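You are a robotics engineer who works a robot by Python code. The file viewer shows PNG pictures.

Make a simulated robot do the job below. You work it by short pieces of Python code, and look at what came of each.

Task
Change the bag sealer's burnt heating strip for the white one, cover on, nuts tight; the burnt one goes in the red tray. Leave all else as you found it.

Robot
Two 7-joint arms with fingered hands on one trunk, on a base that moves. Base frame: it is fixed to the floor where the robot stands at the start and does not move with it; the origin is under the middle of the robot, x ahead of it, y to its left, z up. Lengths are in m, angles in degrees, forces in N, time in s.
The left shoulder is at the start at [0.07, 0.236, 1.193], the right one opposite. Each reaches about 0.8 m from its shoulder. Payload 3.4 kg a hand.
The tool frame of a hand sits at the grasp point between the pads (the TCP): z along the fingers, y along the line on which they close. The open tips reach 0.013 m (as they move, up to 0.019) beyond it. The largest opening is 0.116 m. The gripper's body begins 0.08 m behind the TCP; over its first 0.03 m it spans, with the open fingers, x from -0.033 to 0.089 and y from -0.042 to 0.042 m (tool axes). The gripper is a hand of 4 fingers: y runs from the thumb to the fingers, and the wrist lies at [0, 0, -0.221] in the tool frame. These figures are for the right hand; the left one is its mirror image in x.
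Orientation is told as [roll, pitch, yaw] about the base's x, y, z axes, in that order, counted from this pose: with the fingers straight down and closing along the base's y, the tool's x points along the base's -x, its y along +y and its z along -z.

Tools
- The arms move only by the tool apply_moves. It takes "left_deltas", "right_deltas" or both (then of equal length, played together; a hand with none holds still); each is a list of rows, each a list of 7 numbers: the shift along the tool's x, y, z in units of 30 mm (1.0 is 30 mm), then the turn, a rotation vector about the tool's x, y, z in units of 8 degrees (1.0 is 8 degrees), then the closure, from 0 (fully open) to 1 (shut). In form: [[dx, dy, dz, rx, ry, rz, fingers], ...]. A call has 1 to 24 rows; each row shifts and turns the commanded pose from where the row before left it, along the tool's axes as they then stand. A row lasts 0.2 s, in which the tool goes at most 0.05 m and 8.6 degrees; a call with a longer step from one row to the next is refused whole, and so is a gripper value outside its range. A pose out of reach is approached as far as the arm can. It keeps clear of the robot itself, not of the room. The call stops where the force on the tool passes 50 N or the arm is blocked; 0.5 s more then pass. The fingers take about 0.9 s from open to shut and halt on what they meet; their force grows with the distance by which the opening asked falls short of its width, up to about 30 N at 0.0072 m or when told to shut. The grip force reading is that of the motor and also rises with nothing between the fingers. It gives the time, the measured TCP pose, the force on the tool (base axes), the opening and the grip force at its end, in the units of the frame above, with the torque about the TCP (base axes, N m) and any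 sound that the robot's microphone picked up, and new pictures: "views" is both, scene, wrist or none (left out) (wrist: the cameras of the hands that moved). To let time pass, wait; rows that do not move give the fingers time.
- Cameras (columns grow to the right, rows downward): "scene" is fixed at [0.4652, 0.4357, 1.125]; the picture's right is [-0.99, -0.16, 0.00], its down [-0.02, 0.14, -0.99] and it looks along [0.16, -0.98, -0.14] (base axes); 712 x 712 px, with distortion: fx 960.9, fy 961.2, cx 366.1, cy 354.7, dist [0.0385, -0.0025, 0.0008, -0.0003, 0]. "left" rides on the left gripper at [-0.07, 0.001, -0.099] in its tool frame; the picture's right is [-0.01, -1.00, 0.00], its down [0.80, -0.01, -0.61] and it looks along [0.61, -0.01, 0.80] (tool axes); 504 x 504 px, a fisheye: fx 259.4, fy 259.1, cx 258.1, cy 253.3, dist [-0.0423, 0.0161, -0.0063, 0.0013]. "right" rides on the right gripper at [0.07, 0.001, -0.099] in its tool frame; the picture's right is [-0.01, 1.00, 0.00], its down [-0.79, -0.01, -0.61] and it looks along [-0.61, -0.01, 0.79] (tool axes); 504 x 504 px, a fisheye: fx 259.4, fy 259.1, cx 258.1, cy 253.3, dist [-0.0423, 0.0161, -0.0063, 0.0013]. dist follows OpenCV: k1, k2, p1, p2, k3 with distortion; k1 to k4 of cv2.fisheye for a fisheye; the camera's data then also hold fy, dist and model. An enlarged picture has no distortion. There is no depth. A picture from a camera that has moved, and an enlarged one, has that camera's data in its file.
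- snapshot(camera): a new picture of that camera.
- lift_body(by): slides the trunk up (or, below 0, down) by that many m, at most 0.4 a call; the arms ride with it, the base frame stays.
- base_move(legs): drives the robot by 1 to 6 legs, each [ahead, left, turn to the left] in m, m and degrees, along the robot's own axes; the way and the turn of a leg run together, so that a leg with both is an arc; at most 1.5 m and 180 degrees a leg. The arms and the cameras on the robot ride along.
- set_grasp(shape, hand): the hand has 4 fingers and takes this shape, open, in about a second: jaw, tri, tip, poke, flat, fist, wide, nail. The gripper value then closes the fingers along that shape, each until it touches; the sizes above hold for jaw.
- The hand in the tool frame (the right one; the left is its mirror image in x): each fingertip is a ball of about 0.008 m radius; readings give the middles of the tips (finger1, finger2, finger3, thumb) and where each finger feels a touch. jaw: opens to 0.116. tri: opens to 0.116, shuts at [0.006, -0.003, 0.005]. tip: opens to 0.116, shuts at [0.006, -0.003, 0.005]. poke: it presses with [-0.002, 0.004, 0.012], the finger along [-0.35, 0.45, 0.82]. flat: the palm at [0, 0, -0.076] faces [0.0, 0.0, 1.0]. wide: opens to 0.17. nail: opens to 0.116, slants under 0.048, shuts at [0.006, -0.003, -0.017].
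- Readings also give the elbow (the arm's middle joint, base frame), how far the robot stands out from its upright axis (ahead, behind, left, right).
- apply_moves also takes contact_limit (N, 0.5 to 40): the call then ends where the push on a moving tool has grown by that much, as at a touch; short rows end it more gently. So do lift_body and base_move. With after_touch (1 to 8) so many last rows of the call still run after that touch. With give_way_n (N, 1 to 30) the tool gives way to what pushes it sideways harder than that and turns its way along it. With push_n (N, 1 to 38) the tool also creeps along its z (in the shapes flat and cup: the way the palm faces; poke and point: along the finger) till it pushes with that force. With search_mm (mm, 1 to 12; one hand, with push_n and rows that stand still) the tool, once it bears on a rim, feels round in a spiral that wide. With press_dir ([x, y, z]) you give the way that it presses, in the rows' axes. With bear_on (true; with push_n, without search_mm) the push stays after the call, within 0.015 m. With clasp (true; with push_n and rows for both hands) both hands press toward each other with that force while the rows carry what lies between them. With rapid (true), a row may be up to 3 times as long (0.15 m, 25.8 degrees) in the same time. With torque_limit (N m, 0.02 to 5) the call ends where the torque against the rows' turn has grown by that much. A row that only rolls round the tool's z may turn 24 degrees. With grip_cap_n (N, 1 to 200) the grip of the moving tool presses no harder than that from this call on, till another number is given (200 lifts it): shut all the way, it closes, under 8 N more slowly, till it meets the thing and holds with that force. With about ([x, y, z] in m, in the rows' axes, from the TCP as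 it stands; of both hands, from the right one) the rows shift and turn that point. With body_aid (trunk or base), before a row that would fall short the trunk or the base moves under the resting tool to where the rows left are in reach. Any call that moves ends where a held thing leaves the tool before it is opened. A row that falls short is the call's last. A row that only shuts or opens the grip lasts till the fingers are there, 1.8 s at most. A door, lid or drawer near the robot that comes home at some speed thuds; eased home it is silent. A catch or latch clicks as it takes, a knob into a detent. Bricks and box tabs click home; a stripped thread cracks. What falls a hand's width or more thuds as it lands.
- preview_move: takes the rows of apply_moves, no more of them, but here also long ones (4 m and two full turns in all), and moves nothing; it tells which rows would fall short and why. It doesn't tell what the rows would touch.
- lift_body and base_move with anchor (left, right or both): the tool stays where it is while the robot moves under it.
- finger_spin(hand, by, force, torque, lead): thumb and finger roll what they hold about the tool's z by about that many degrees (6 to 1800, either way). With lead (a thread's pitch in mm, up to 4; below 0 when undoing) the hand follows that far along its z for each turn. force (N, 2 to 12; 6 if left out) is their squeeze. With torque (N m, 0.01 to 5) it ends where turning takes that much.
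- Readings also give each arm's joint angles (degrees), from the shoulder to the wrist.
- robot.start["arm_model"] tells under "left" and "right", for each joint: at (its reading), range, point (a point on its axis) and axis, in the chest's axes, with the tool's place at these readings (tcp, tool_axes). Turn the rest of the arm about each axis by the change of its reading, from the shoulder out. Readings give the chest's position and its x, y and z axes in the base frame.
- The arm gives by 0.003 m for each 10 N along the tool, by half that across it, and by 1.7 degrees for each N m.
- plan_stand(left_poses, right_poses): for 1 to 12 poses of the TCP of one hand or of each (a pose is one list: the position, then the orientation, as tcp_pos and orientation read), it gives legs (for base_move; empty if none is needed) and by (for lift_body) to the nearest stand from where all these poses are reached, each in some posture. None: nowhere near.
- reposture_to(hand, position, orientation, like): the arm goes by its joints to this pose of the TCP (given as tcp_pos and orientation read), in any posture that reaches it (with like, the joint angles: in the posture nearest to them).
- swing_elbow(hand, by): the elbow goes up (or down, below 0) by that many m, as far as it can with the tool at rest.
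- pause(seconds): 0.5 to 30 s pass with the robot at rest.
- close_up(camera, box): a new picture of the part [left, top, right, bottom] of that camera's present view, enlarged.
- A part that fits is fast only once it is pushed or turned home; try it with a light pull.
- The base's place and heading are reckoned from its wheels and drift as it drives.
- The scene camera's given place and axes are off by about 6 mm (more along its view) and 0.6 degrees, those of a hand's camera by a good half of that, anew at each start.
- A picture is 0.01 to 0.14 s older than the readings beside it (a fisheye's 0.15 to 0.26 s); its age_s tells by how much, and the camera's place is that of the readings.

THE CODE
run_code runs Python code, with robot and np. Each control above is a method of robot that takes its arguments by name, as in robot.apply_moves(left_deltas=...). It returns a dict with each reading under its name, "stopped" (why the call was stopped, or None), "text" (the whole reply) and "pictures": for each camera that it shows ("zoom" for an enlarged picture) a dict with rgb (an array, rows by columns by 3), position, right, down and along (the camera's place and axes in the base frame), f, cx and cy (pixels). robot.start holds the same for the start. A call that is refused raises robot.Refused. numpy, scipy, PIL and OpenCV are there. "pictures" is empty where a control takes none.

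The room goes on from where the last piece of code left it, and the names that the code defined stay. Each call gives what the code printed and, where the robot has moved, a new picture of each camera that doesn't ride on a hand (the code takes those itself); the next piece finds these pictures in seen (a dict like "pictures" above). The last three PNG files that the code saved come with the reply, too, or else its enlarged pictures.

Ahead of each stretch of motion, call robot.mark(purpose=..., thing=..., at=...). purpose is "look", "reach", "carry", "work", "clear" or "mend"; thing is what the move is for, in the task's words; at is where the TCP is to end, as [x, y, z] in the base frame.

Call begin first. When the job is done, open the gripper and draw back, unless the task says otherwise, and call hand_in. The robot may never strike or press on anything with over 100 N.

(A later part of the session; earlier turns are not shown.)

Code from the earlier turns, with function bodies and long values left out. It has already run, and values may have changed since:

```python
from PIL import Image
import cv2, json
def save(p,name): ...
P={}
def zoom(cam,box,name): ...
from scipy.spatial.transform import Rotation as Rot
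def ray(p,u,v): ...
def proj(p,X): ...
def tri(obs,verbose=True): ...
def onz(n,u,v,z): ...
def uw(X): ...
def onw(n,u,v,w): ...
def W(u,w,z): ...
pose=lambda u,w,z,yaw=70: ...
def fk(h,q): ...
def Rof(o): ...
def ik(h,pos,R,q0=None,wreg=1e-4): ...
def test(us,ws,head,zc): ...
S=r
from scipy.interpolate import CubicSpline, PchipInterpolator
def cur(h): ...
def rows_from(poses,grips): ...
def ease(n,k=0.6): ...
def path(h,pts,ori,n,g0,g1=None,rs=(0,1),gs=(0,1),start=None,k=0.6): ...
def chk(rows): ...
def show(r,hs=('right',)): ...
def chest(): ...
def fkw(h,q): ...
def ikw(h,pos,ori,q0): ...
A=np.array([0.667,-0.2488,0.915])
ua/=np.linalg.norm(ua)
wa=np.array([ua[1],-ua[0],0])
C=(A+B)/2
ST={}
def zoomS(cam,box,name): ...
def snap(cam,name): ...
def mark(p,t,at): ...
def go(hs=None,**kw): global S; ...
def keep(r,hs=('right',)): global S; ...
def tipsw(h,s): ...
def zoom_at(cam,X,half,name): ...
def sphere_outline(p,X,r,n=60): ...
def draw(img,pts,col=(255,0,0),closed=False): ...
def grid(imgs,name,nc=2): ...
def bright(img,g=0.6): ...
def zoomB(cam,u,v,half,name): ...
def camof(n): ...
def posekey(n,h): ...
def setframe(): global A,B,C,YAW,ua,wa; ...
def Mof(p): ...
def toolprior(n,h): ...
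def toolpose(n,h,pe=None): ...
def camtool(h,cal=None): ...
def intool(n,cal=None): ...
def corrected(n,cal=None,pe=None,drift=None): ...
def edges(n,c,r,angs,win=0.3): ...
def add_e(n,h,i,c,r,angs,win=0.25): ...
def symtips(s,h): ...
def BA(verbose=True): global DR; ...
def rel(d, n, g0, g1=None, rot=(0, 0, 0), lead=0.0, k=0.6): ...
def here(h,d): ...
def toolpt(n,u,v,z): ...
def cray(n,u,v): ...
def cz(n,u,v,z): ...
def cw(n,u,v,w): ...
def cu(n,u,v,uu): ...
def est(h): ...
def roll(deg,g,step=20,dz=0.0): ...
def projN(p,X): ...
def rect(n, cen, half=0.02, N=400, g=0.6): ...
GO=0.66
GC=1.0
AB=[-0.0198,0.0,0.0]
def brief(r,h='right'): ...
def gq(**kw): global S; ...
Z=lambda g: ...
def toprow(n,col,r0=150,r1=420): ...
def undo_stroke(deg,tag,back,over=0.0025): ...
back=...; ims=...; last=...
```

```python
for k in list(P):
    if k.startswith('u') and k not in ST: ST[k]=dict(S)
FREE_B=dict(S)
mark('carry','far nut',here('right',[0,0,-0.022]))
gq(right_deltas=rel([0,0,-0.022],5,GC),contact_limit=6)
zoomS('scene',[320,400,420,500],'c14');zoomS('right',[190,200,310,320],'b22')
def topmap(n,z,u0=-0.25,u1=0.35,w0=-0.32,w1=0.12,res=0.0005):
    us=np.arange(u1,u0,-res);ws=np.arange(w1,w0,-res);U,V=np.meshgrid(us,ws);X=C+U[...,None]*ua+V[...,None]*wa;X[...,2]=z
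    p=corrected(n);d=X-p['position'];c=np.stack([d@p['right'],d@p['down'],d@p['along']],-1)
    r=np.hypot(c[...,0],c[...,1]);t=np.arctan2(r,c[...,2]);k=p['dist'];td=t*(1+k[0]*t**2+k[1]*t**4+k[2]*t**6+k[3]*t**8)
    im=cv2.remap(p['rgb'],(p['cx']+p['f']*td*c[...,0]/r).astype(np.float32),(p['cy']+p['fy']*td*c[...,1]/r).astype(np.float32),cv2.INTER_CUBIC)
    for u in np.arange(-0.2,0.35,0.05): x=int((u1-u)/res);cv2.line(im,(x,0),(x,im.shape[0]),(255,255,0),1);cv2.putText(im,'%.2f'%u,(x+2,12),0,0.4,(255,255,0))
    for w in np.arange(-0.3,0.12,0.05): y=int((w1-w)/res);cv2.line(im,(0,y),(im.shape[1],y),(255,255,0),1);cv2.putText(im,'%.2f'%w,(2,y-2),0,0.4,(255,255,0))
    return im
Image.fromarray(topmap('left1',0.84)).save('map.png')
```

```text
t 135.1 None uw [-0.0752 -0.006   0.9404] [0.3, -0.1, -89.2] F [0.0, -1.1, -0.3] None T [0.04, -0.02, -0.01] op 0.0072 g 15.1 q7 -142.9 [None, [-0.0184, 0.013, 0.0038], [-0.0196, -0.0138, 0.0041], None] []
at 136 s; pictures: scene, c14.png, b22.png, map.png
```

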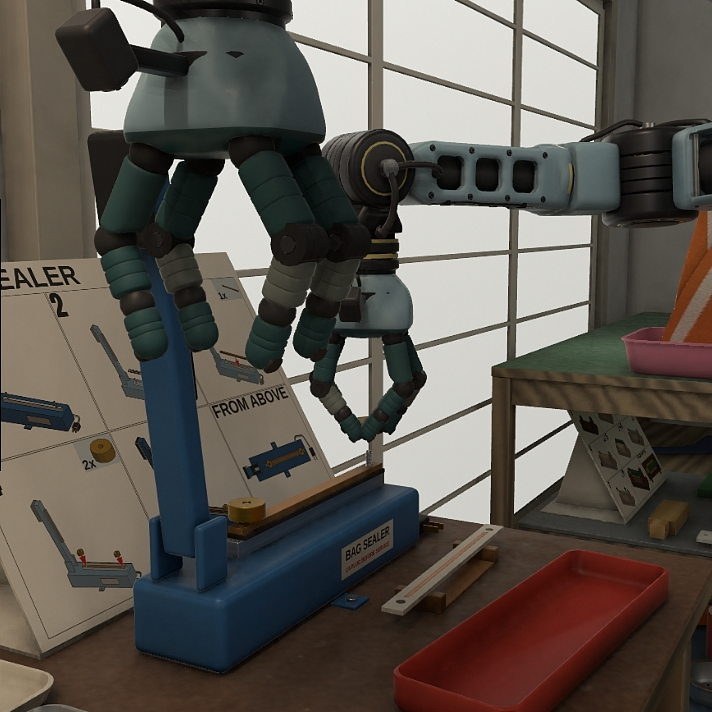

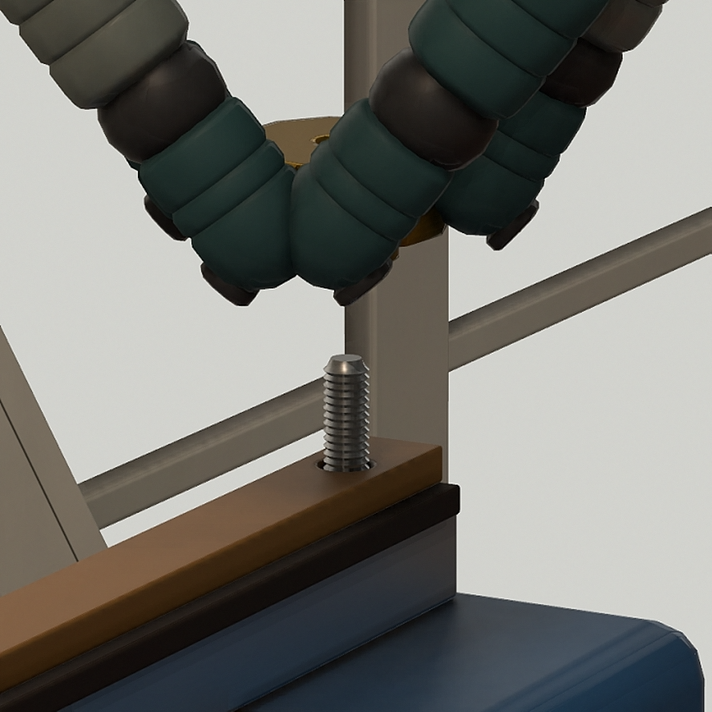

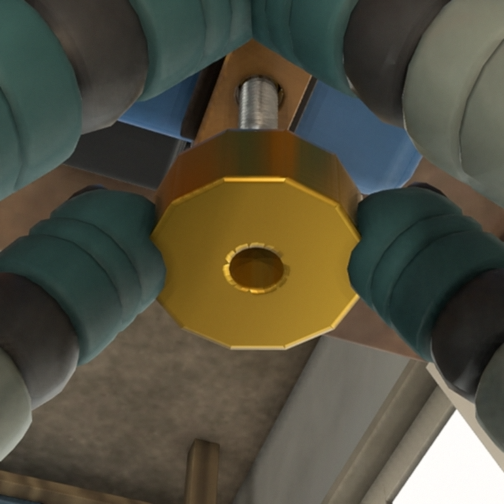

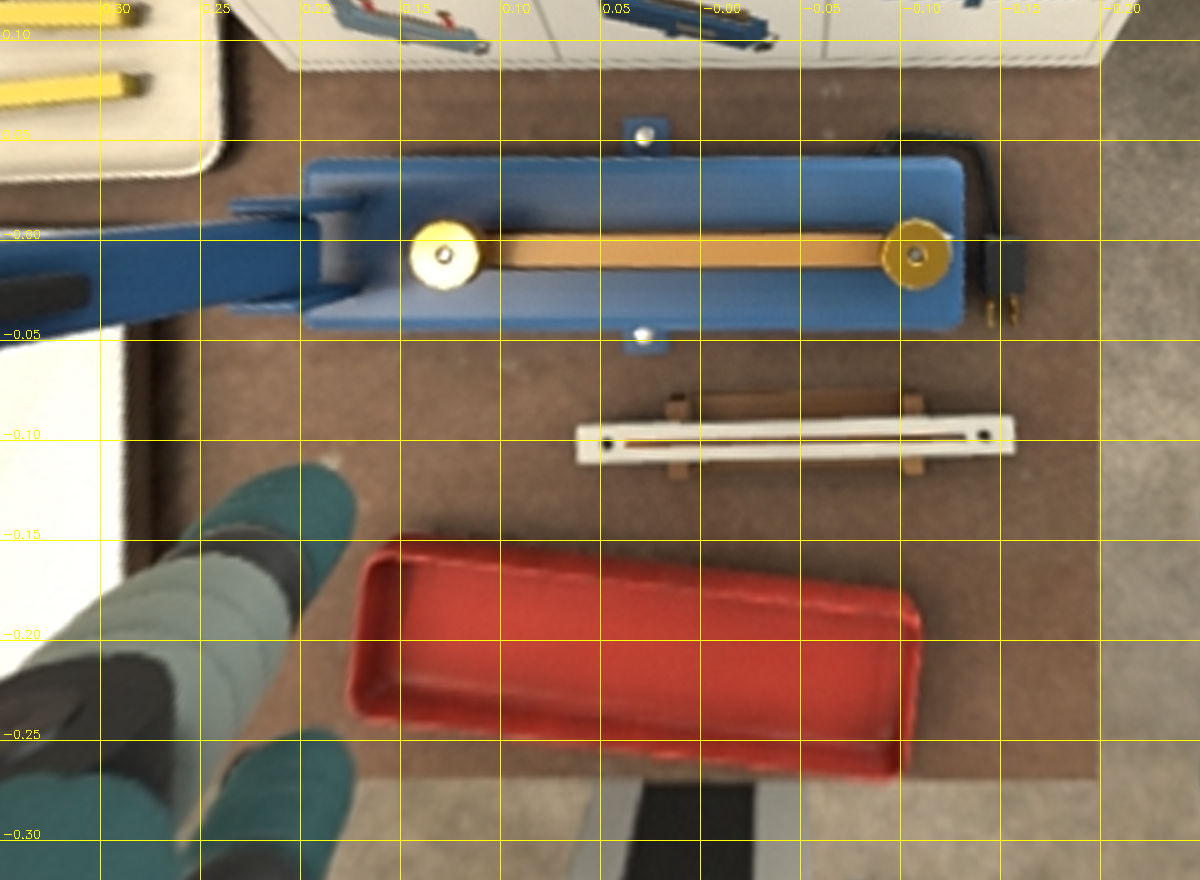

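```python
print('table z?',uw(cw('z9',632,485,-0.1215)),uw(cw('scene0',222,674,-0.037)))
def ypath(h,pts,y0,y1,n,g0,g1=None,off=(0,0,0),rs=(0,1),gs=(0,1),start=None,k=0.6):
    # pts: places of the tool point 'off'; yaw runs y0 -> y1 (unwrapped); start tilt fades out
    p0,Ra=start or est(h);off=np.array(off,float)
    E=Rot.from_matrix(Ra@Rof([0,0,y0]).T).as_rotvec();assert np.degrees(np.linalg.norm(E))<5,np.degrees(E)
    pts=np.vstack([p0+Ra@off]+[np.array(p,float) for p in pts]); d=np.r_[0,np.cumsum(np.linalg.norm(np.diff(pts,axis=0),axis=1)+1e-9)]; d/=d[-1]
    f=PchipInterpolator(d,pts);s=ease(n,k);poses=[]
    for x in s:
        a=np.clip((x-rs[0])/(rs[1]-rs[0]),0,1);R=Rot.from_rotvec(E*(1-x)).as_matrix()@Rof([0,0,y0+(y1-y0)*a]);poses.append((f(x)-R@off,R))
    t=np.linspace(0,1,n+1);g1=g0 if g1 is None else g1
    return rows_from(poses,[g0+(g1-g0)*np.clip((x-gs[0])/(gs[1]-gs[0]),0,1) for x in t[1:]])
OFF=np.array([-0.019,0,0])
for u,w,z,y in [(0.125,-0.078,0.835,-5),(0.187,-0.078,0.835,-5),(0.0953,0,0.912,-5),(0.0953,0,0.912,-20),(0.0953,0,0.912,160)]:
    R=Rof([0,0,y]);q,e,_=ikw('right',W(u,w,z)-R@OFF,[0,0,y],[75,10,-88,75,-102,85,135-y]);print(u,w,y,q.round(),e)
rows=ypath('right',[W(0.04,-0.05,0.94),W(0.12,-0.078,0.895),W(0.125,-0.078,0.85)],271,0,22,GC,off=OFF,rs=(0,0.9))
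print(chk(rows));print(robot.preview_move(right_deltas=rows)['text'])
```

```text
table z? [ 0.0112 -0.1215  0.8165] [ 0.1774 -0.037   0.8207]
0.125 -0.078 -5 [  71.    0.  -93.   77. -108.   83.  154.] 3.4175099452982637e-07
0.187 -0.078 -5 [  71.  -14.  -93.   60. -107.   82.  151.] 1.205737166142723e-06
0.0953 0 -5 [  80.    1.  -86.   67. -101.   89.  140.] 5.697111928403615e-07
0.0953 0 -20 [  80.   -0.  -86.   66. -101.   89.  156.] 6.427255961722643e-07
0.0953 0 160 [  81.   -6.  -86.   50. -100.   88.  -34.] 2.3094732203656916e-06
(22, np.float64(0.021134554103012782), np.float64(17.749988687220032))
every row is in reach
right fingertips at the last pose, as now bent (base frame): [[0.558, -0.187, 0.848], [0.596, -0.174, 0.847], [0.596, -0.211, 0.847], [0.558, -0.197, 0.848]]
at 138 s; pictures: scene
```

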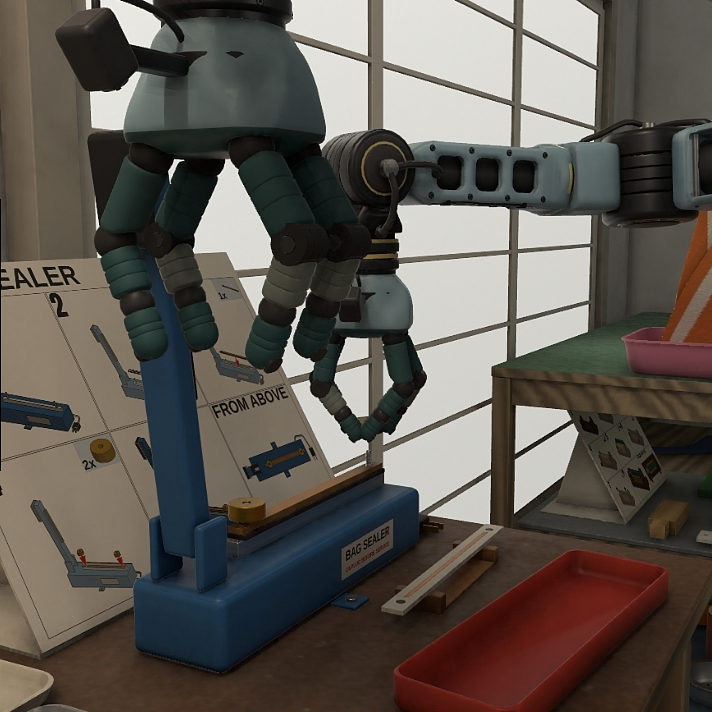

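```python
rows=ypath('right',[W(0.04,-0.05,0.94),W(0.12,-0.078,0.895),W(0.125,-0.078,0.848)],271,-5,22,GC,off=OFF,rs=(0,0.88))
mark('carry','far nut',W(0.125,-0.078,0.834)-Rof([0,0,-5])@OFF)
gq(right_deltas=rows,rapid=True)
gq(right_deltas=[[0,0,0.003/0.03,0,0,0,GC]]*3+[[0,0,0.0015/0.03,0,0,0,GC]]*7,contact_limit=2.5)
zoomS('right',[190,200,310,320],'b23')
u,v=proj(corrected('scene1'),W(0.125,-0.078,0.83));zoomS('scene',[int(u-60),int(v-80),int(u+60),int(v+40)],'c15')
```

```text
t 145.2 None uw [ 0.1183 -0.0987  0.8498] [0.0, 0.0, -5.0] F [-0.1, 0.5, -0.3] None T [0.03, 0.02, -0.02] op 0.0072 g 14.9 q7 152.0 [None, [-0.0186, 0.0126, 0.004], [-0.0185, -0.0142, 0.0038], None] []
t 147.5 stopped in row 9 (right hand): the force on the tool changed by as much as was asked; the commanded pose now lies on the row's line, as far along as the tool got uw [ 0.1195 -0.098   0.837 ] [0.0, -0.1, -5.0] F [-0.6, -0.1, 0.9] None T [0.01, 0.01, -0.02] op 0.0072 g 14.7 q7 151.5 [None, [-0.0191, 0.0118, 0.003], [-0.0185, -0.0138, 0.0043], None] []
at 148 s; pictures: scene, b23.png, c15.png
```

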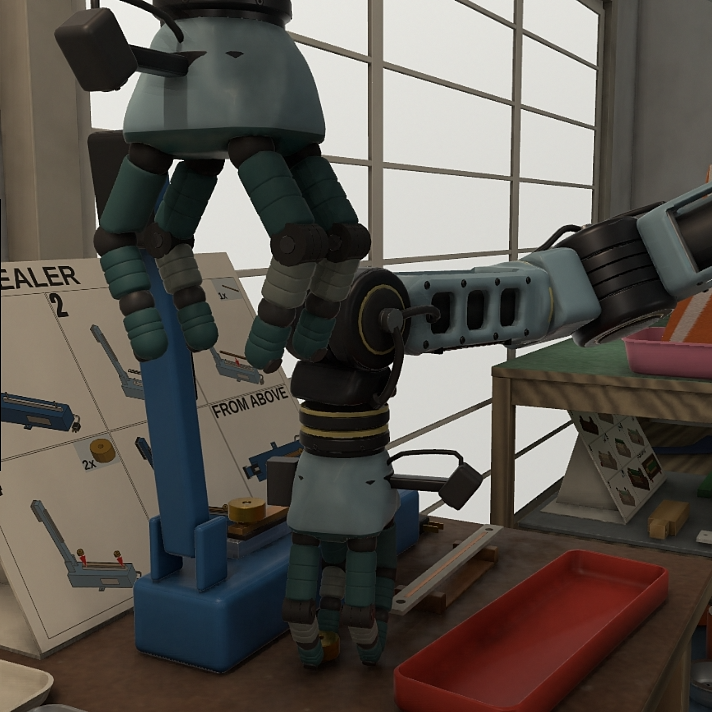

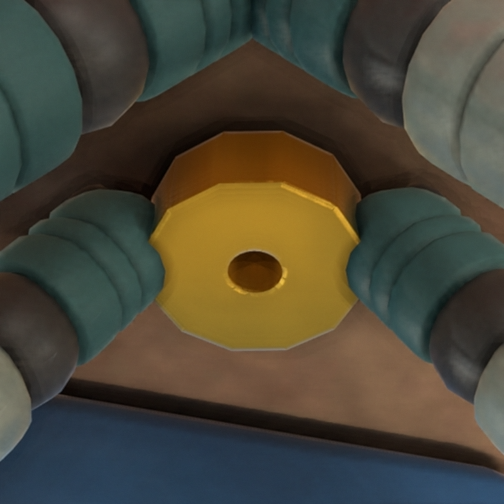

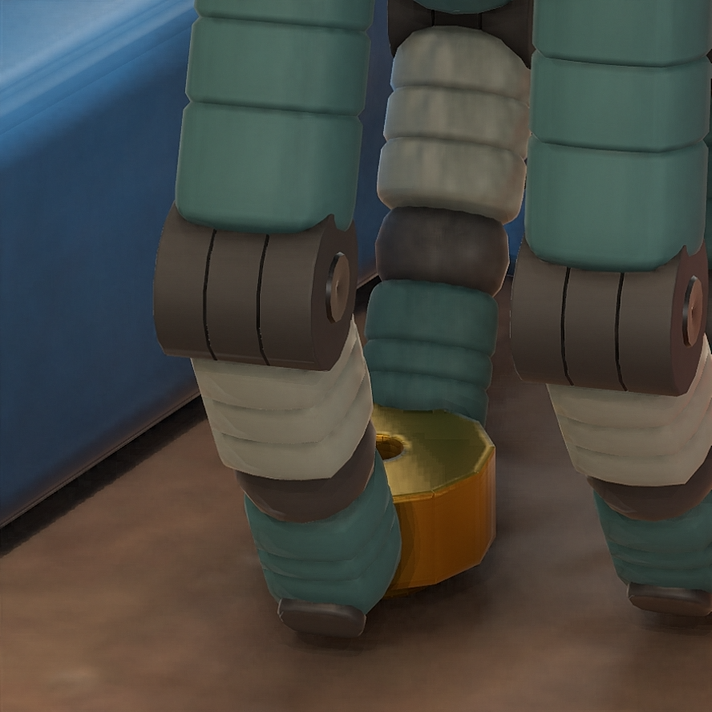

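```python
PARK_B=dict(S);PARK_B_pose=toolpose('b23','right')
def toolplane(n,u,v,x,hn=None):
    o,d=cray(n,u,v);tp,R=toolpose(hn or n,'right');o=R.T@(o-tp);d=R.T@d;return o+d*(x-o[0])/d[0]
print('open knuckle hubs',toolplane('c11',157,92,-0.008,'b19'),toolplane('c11',400,130,0.030,'b19'))
print('gripping hub',toolplane('c15',338,288,-0.008,'b23'),'rim',toolplane('c15',325,218,-0.009,'b23'),toolplane('c15',322,368,-0.009,'b23'))
zoomS('scene',[130,420,270,600],'c16')
ims=[P['b2']['rgb'],P['a1']['rgb']]
out=[]
for n in ['b2','a1','z5']:
    im=bright(P[n]['rgb']).copy();pc=corrected(n)
    for w in (-0.012,0.012): draw(im,[proj(pc,W(0.1555,w,0.9)),proj(pc,W(0.1578,w,0.924)),proj(pc,W(0.164,w,0.97))])
    draw(im,[proj(pc,W(0.1555,-0.012,0.9)),proj(pc,W(0.1555,0.012,0.9))])
    for w in (-0.019,0.019): draw(im,[proj(pc,W(0.149,w,0.875)),proj(pc,W(0.149,w,0.915)),proj(pc,W(0.18,w,0.915))],(0,255,0))
    out.append(im)
grid(out,'g.png',3)
im=bright(P['c16']['rgb']).copy();pc=corrected('c16')
for w in (-0.012,0.012): draw(im,[proj(pc,W(0.1555,w,0.9)),proj(pc,W(0.1578,w,0.924)),proj(pc,W(0.164,w,0.97))])
for w in (-0.019,0.019): draw(im,[proj(pc,W(0.149,w,0.875)),proj(pc,W(0.149,w,0.915)),proj(pc,W(0.18,w,0.915))],(0,255,0))
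Image.fromarray(im).save('g2.png')
```

```text
open knuckle hubs [-0.008   0.0513 -0.04  ] [ 0.03    0.0526 -0.0405]
gripping hub [-0.008   0.0496 -0.0382] rim [-0.009   0.0509 -0.0464] [-0.009   0.0523 -0.0303]
at 150 s; pictures: c16.png, g.png, g2.png
```

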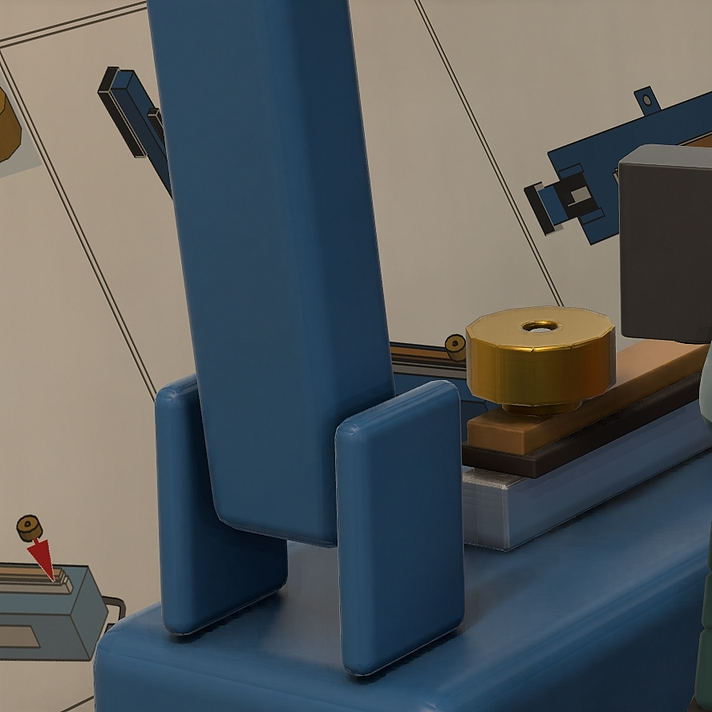

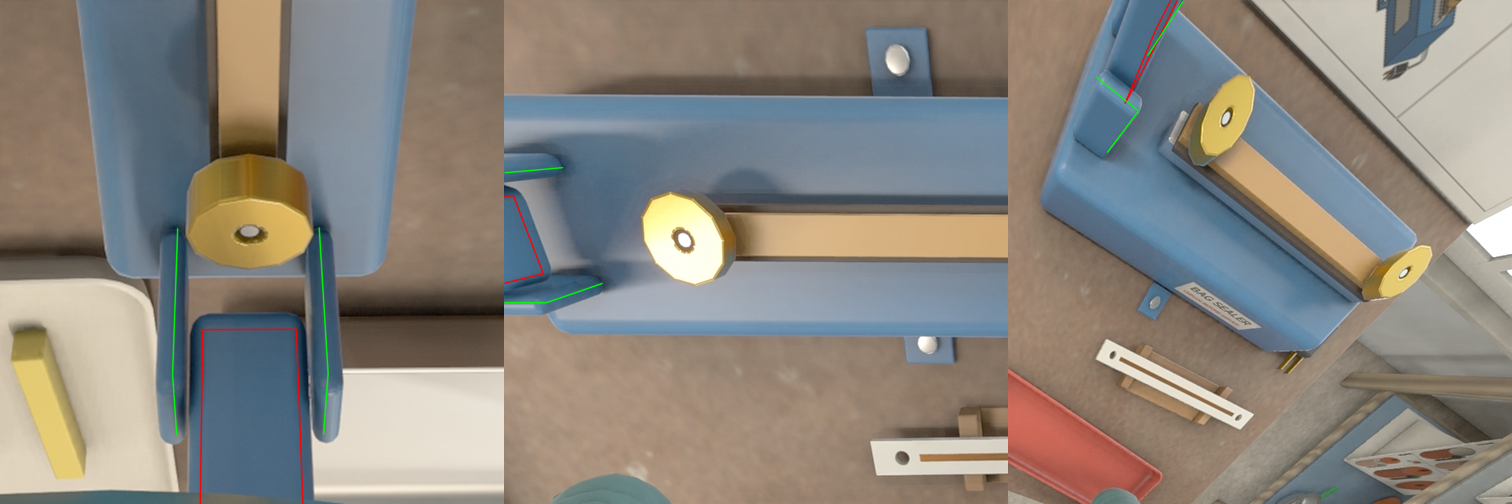

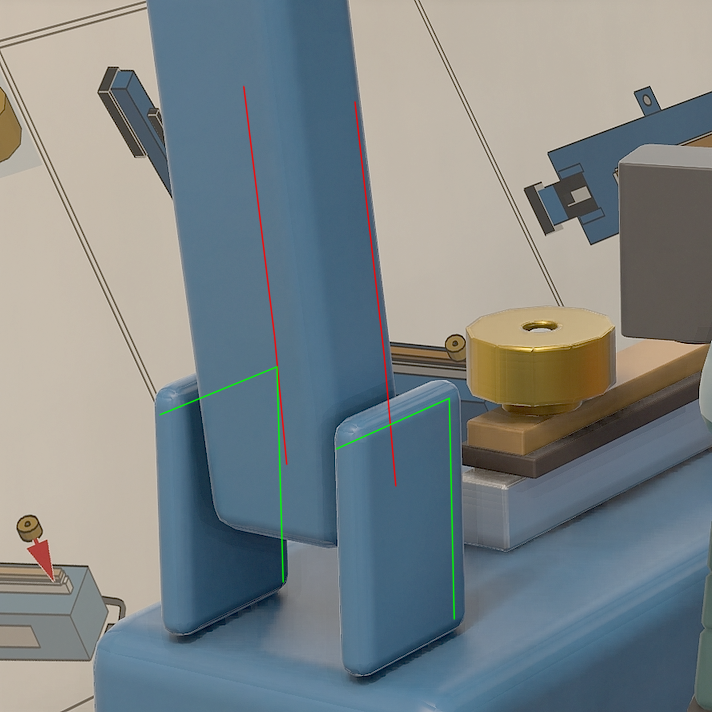

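```python
mark('clear','far nut',here('right',[0,0,-0.03]))
gq(right_deltas=Z(0.8)+Z(GO))
zoomS('right',[190,200,310,320],'b24')
rows=ypath('right',[W(0.124,-0.078,0.875),W(0.11,-0.06,0.925),W(0.0953,0,0.932)],-5,7,11,GO,off=OFF,rs=(0.4,1))
mark('reach','near nut',W(0.0953,0,0.9125)-Rof([0,0,7])@OFF)
print(chk(rows));gq(right_deltas=rows)
zoomS('right',[190,170,310,290],'b25');zoomS('scene',[150,380,330,560],'c17')
```

```text
t 151.7 None uw [ 0.1196 -0.0981  0.8371] [0.0, 0.0, -5.0] F [0.0, 0.4, -0.2] [0.04, -0.1, 0.4] T [0.01, 0.0, -0.02] op 0.0395 g 0.0 q7 151.5 None []
(11, np.float64(0.021369996801915054), np.float64(2.3594589392865766))
t 154.5 None uw [ 0.0841 -0.0165  0.9309] [0.2, 0.1, 6.7] F [-0.7, 0.3, 1.2] None T [0.01, -0.01, 0.02] op 0.0395 g 0.1 q7 127.6 None []
at 154 s; pictures: scene, b24.png, b25.png, c17.png
```

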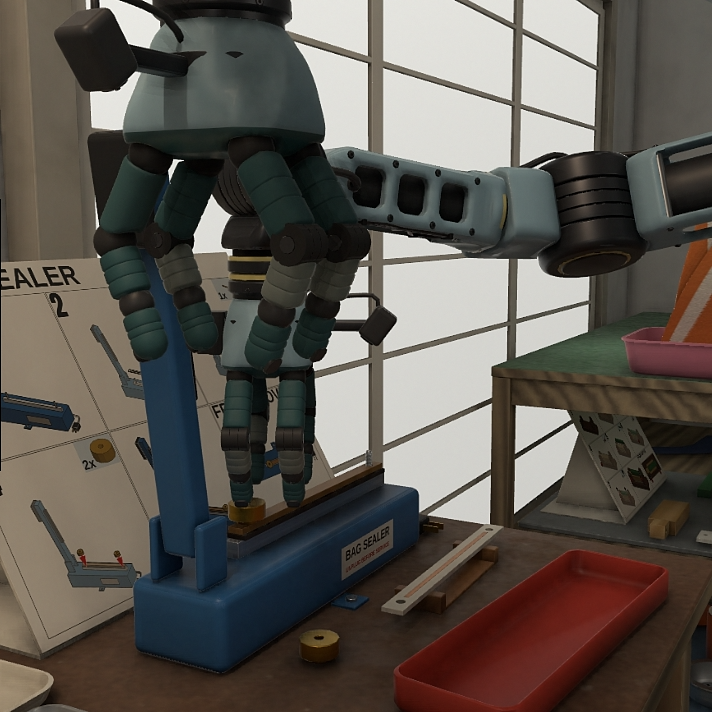

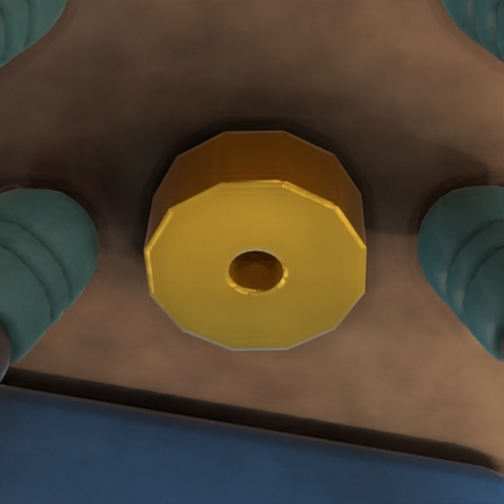

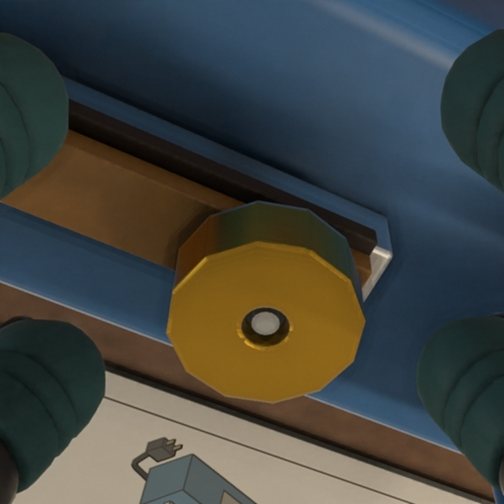

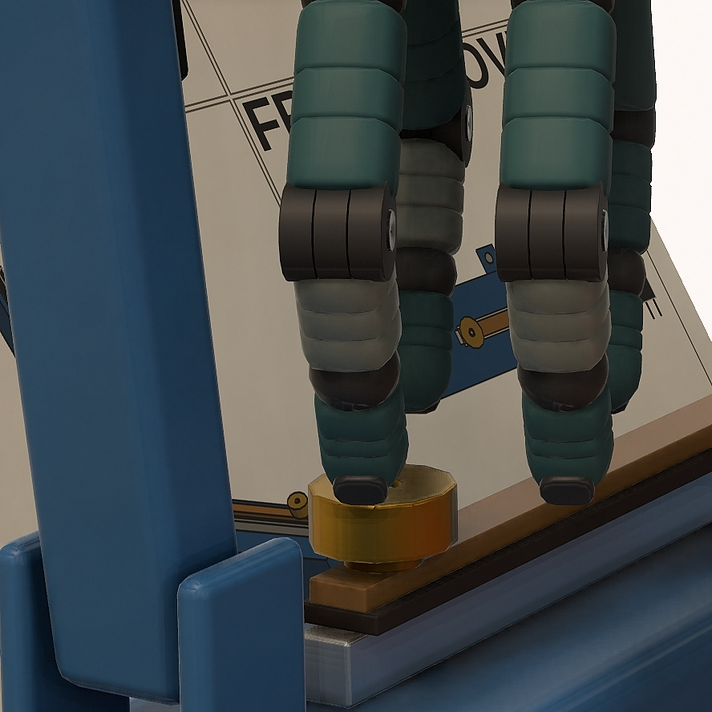

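```python
tp,R=toolpose('b25','right');print(tp,R.T@(A-tp))
zz=(R.T@(A-tp))[2]
nb=toolpt('b25',265,327,zz);print(nb,np.linalg.norm(toolpt('b25',167,327,zz)-toolpt('b25',365,322,zz)))
d=[nb[0]+0.0192,nb[1],zz-0.0012]
gq(right_deltas=rel(d,5,GO,lead=0.4),contact_limit=4)
zoomS('right',[190,200,310,320],'b26');zoomS('scene',[200,450,300,550],'c18')
```

```text
[ 0.6429 -0.2489  0.9303] [-0.0198  0.0021  0.0193]
[-0.0213  0.0002  0.0193] 0.028235384314805195
t 155.8 None uw [ 0.0863 -0.0153  0.9145] [0.2, 0.4, 7.1] F [-1.5, 0.8, 0.1] None T [-0.01, -0.01, 0.0] op 0.0395 g 0.0 q7 126.2 None []
at 156 s; pictures: scene, b26.png, c18.png
```

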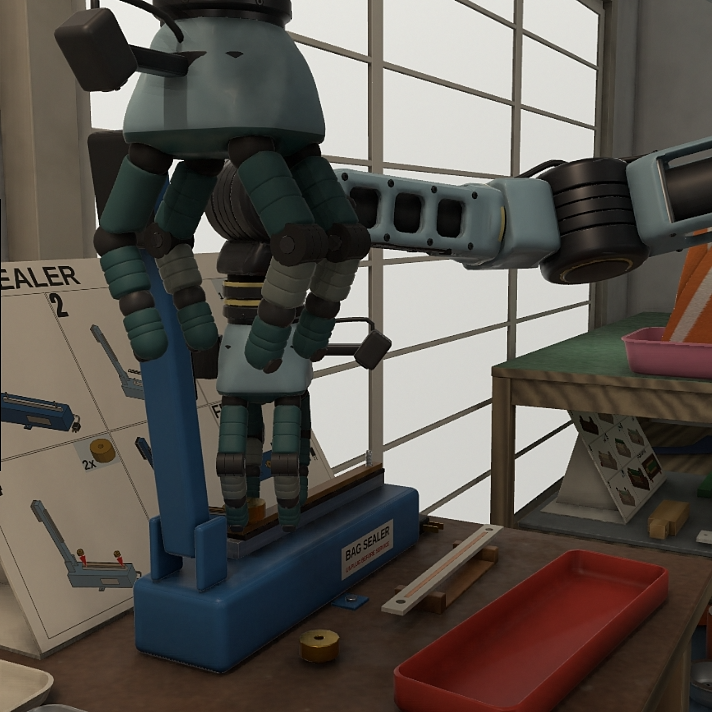

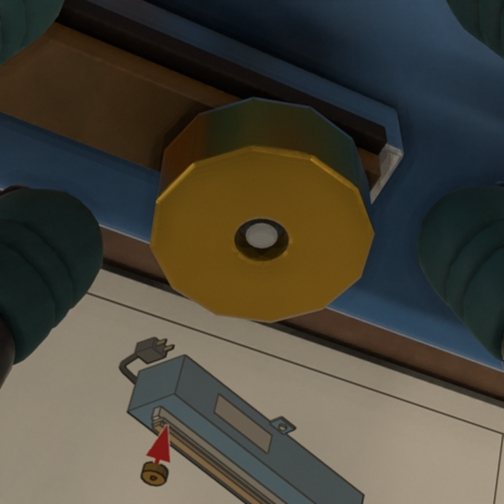

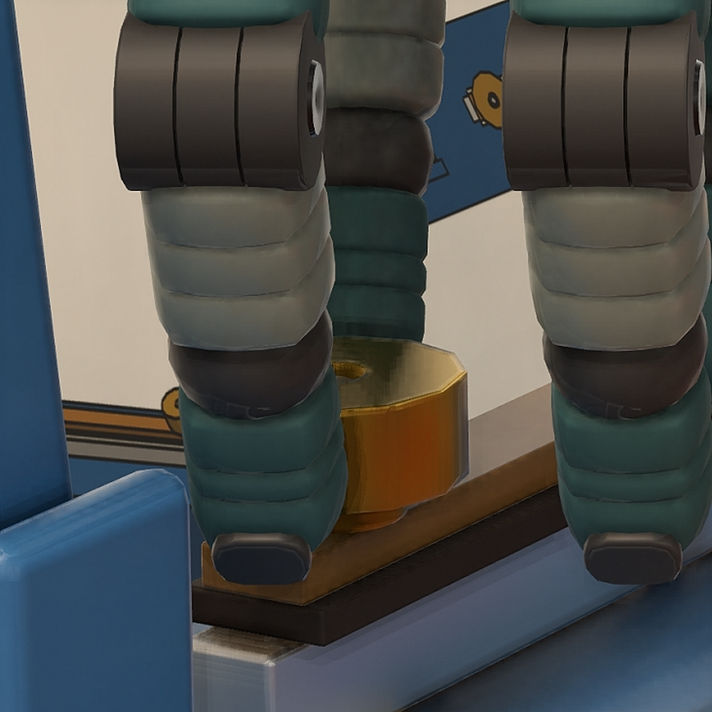

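```python
tp,R=toolpose('b26','right');print(tp,R.T@(A-tp))
for zz in (0.001,0.002,0.003,0.004): print(toolpt('b26',262,240,zz),np.linalg.norm(toolpt('b26',151,243,zz)-toolpt('b26',374,236,zz)))
zz=0.003;nb=toolpt('b26',262,240,zz)
d=[nb[0]+0.0192,nb[1],zz-0.0014];print(d)
gq(right_deltas=rel(d,2,GO)+Z(GC),grip_cap_n=18)
zoomS('right',[190,200,310,320],'b27');zoomS('scene',[200,450,300,550],'c19')
```

```text
[ 0.6456 -0.2472  0.914 ] [-0.0169  0.0007  0.003 ]
[-0.0146  0.0004  0.001 ] 0.02745919635914965
[-0.0154  0.0003  0.002 ] 0.02773416817446274
[-0.0162  0.0003  0.003 ] 0.02800913998977583
[-0.017   0.0003  0.004 ] 0.028284111805088923
[np.float64(0.003018253261650842), np.float64(0.00029798773516897907), 0.0016]
t 161.7 None uw [ 0.087  -0.0164  0.9108] [0.1, 0.4, 7.1] F [0.2, 0.2, -1.7] None T [-0.02, 0.02, -0.04] op 0.0092 g 18.0 q7 126.8 [None, [-0.0175, 0.0112, 0.0046], [-0.0194, -0.0138, 0.0029], None] []
at 162 s; pictures: scene, b27.png, c19.png
```

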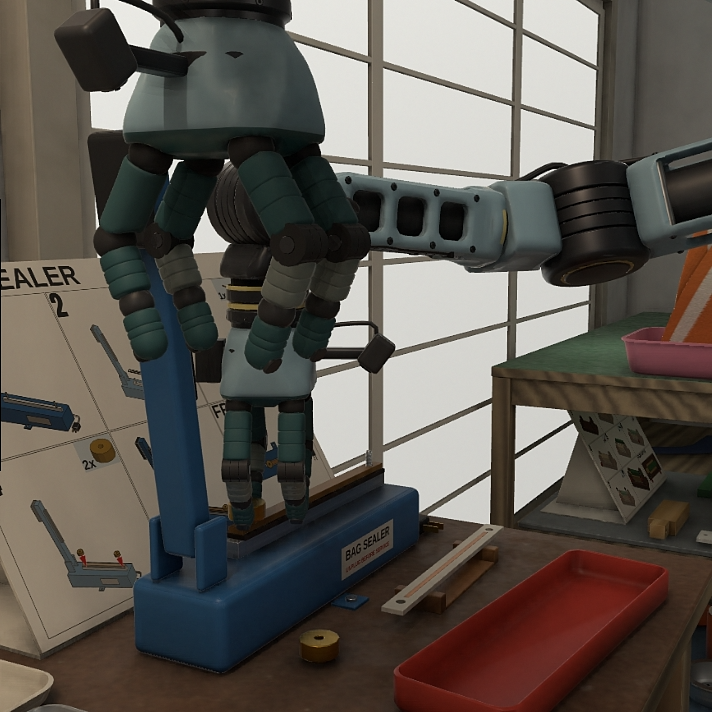

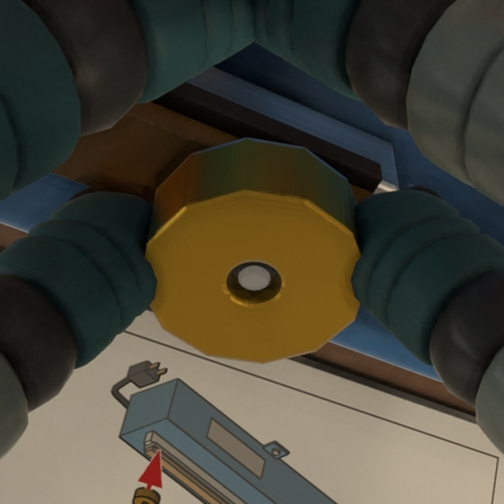

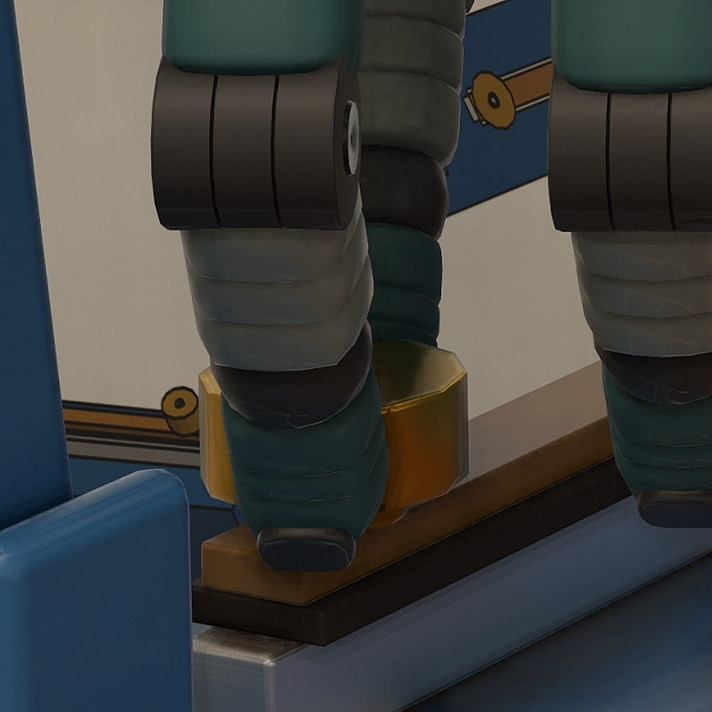

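```python
def nut_torque(r):
    R=Rof(r['right_orientation']);F=np.array(r.get('right_mean force') or r['right_wrist_force']);T=np.array(r['right_wrist_torque']);return (T-np.cross(R@np.array(AB),F))[2]
AB=[-0.0197,0.0,0.0]
mark('work','near nut',W(0.0953,0,0.9125)-Rof([0,0,133])@OFF)
print(nut_torque(S));ims=[P['b27']['rgb']]
for i in range(4):
    r=gq(right_deltas=roll(-2.5,GC,dz=-0.0002),about=AB);print('   Tz',round(nut_torque(r),3))
    ims.append(zoomB('right',250,260,60,f'k{i}')['rgb'])
grid(ims[:1]+ims[2:],'g.png',2)
```

```text
-0.04342271460573804
t 163.2 None uw [ 0.0861 -0.0172  0.9116] [0.2, 0.4, 9.5] F [0.2, -0.5, -2.8] None T [-0.02, 0.08, -0.03] op 0.0091 g 17.7 q7 124.5 [None, [-0.0186, 0.0122, 0.0042], [-0.0188, -0.0141, 0.0046], None] []
   Tz -0.02
t 164.0 None uw [ 0.085  -0.0171  0.9106] [0.3, 0.4, 11.9] F [0.6, -0.2, -1.4] None T [0.01, 0.03, -0.03] op 0.0091 g 17.4 q7 122.0 [None, [-0.0174, 0.0117, 0.004], [-0.0191, -0.0133, 0.0043], None] []
   Tz -0.024
t 164.9 None uw [ 0.084  -0.0167  0.9109] [0.3, 0.4, 14.3] F [-1.1, -0.2, -2.4] None T [-0.03, 0.06, -0.01] op 0.0091 g 18.1 q7 119.4 [None, [-0.0175, 0.0118, 0.0039], [-0.0193, -0.0139, 0.0041], None] []
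   Tz -0.012
t 165.8 None uw [ 0.0842 -0.0149  0.9104] [0.2, 0.3, 17.0] F [-2.5, 1.1, -3.4] None T [0.0, 0.11, 0.01] op 0.0085 g 17.6 q7 116.7 [None, [-0.0181, 0.0126, 0.0042], [-0.0194, -0.0128, 0.0039], None] []
   Tz -0.025
at 166 s; pictures: scene, g.png
```

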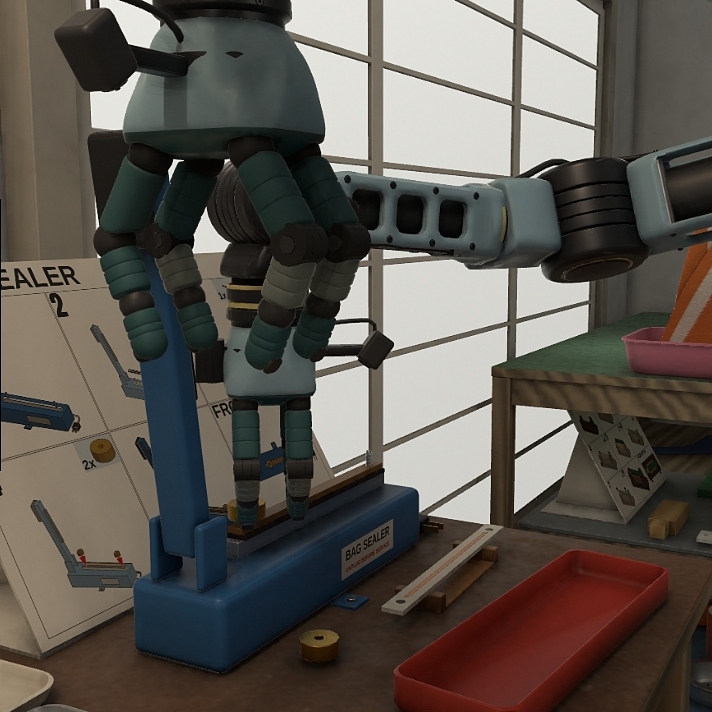

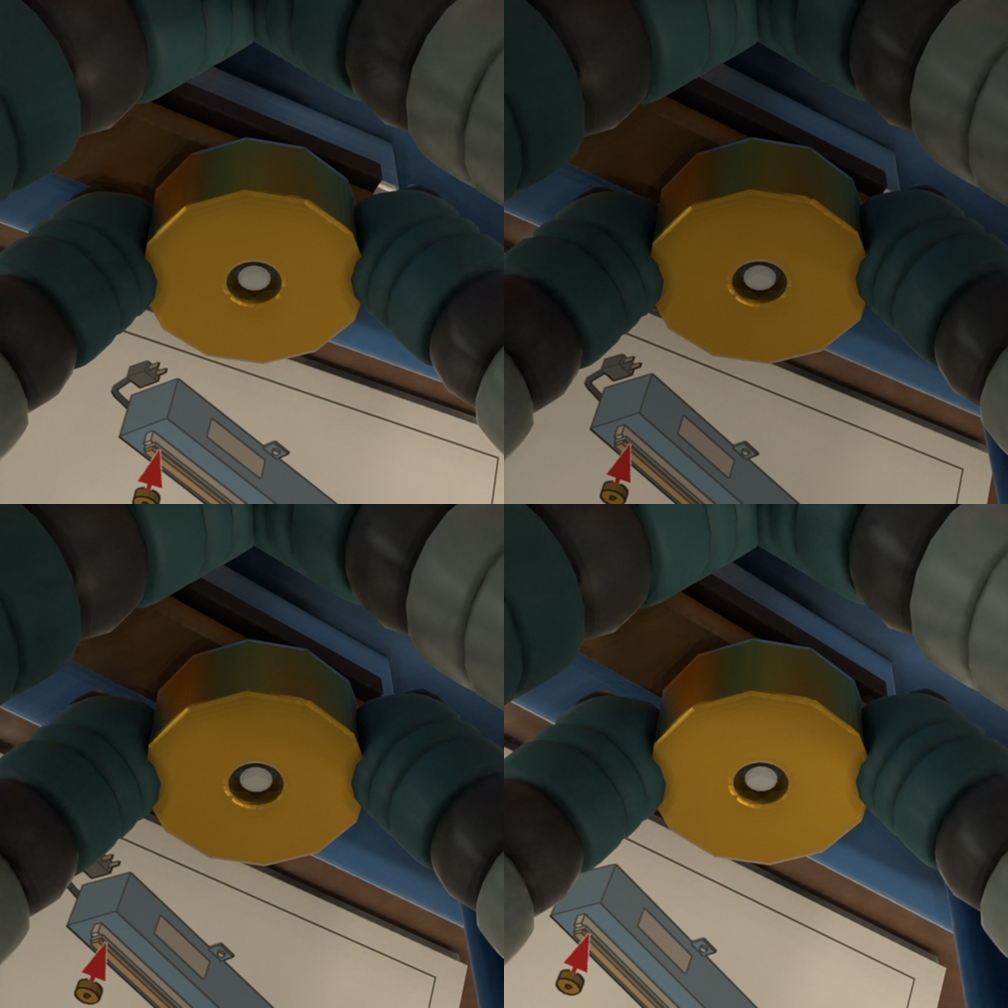

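```python
def bore(n,guess=(257,272)):
    im=cv2.GaussianBlur(P[n]['rgb'],(0,0),1.2).astype(float);r,g,b=im[...,0],im[...,1],im[...,2]
    yy,xx=np.mgrid[:504,:504];ring=(np.hypot(xx-guess[0],(yy-guess[1])*1.3)>55)&(np.hypot(xx-guess[0],(yy-guess[1])*1.3)<75)
    ref=np.median((r-b)[ring]);m=((r-b)<0.62*ref).astype(np.uint8);m=cv2.morphologyEx(m,cv2.MORPH_CLOSE,np.ones((5,5),np.uint8))
    k,lab,st,cen=cv2.connectedComponentsWithStats(m)
    c=[(np.hypot(*(cen[i]-guess)),i) for i in range(1,k) if 500<st[i,4]<4000]
    if not c: return None
    i=min(c)[1];return np.array([st[i,0]+st[i,2]/2-0.5,st[i,1]+st[i,3]/2-0.5])
for n in ['b16','b19','u2a','b24','b26','b27','b22']: print(n,bore(n))
gq(right_deltas=roll(-116,GC,14.5,dz=-0.0004),about=AB,rapid=True,grip_cap_n=15)
turned=126
zoomB('right',250,260,60,'k5');zoomB('scene',215,470,90,'k5s');print(bore('k5'))
```

```text
b16 [261.5 272. ]
b19 [251.5 267.5]
u2a [256.5 265. ]
b24 [256.  260.5]
b26 [261. 238.]
b27 [253.5 280.5]
b22 [257.  257.5]
t 170.2 None uw [0.086  0.0171 0.9121] [0.5, -0.1, 133.1] F [-2.4, 2.1, -0.9] None T [0.01, 0.01, -0.06] op 0.0092 g 14.7 q7 -6.2 [None, [-0.0183, 0.0133, 0.0042], [-0.019, -0.0134, 0.0041], None] []
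[260.  280.5]
at 170 s; pictures: scene, 193_zoom.png, 194_zoom.png
```

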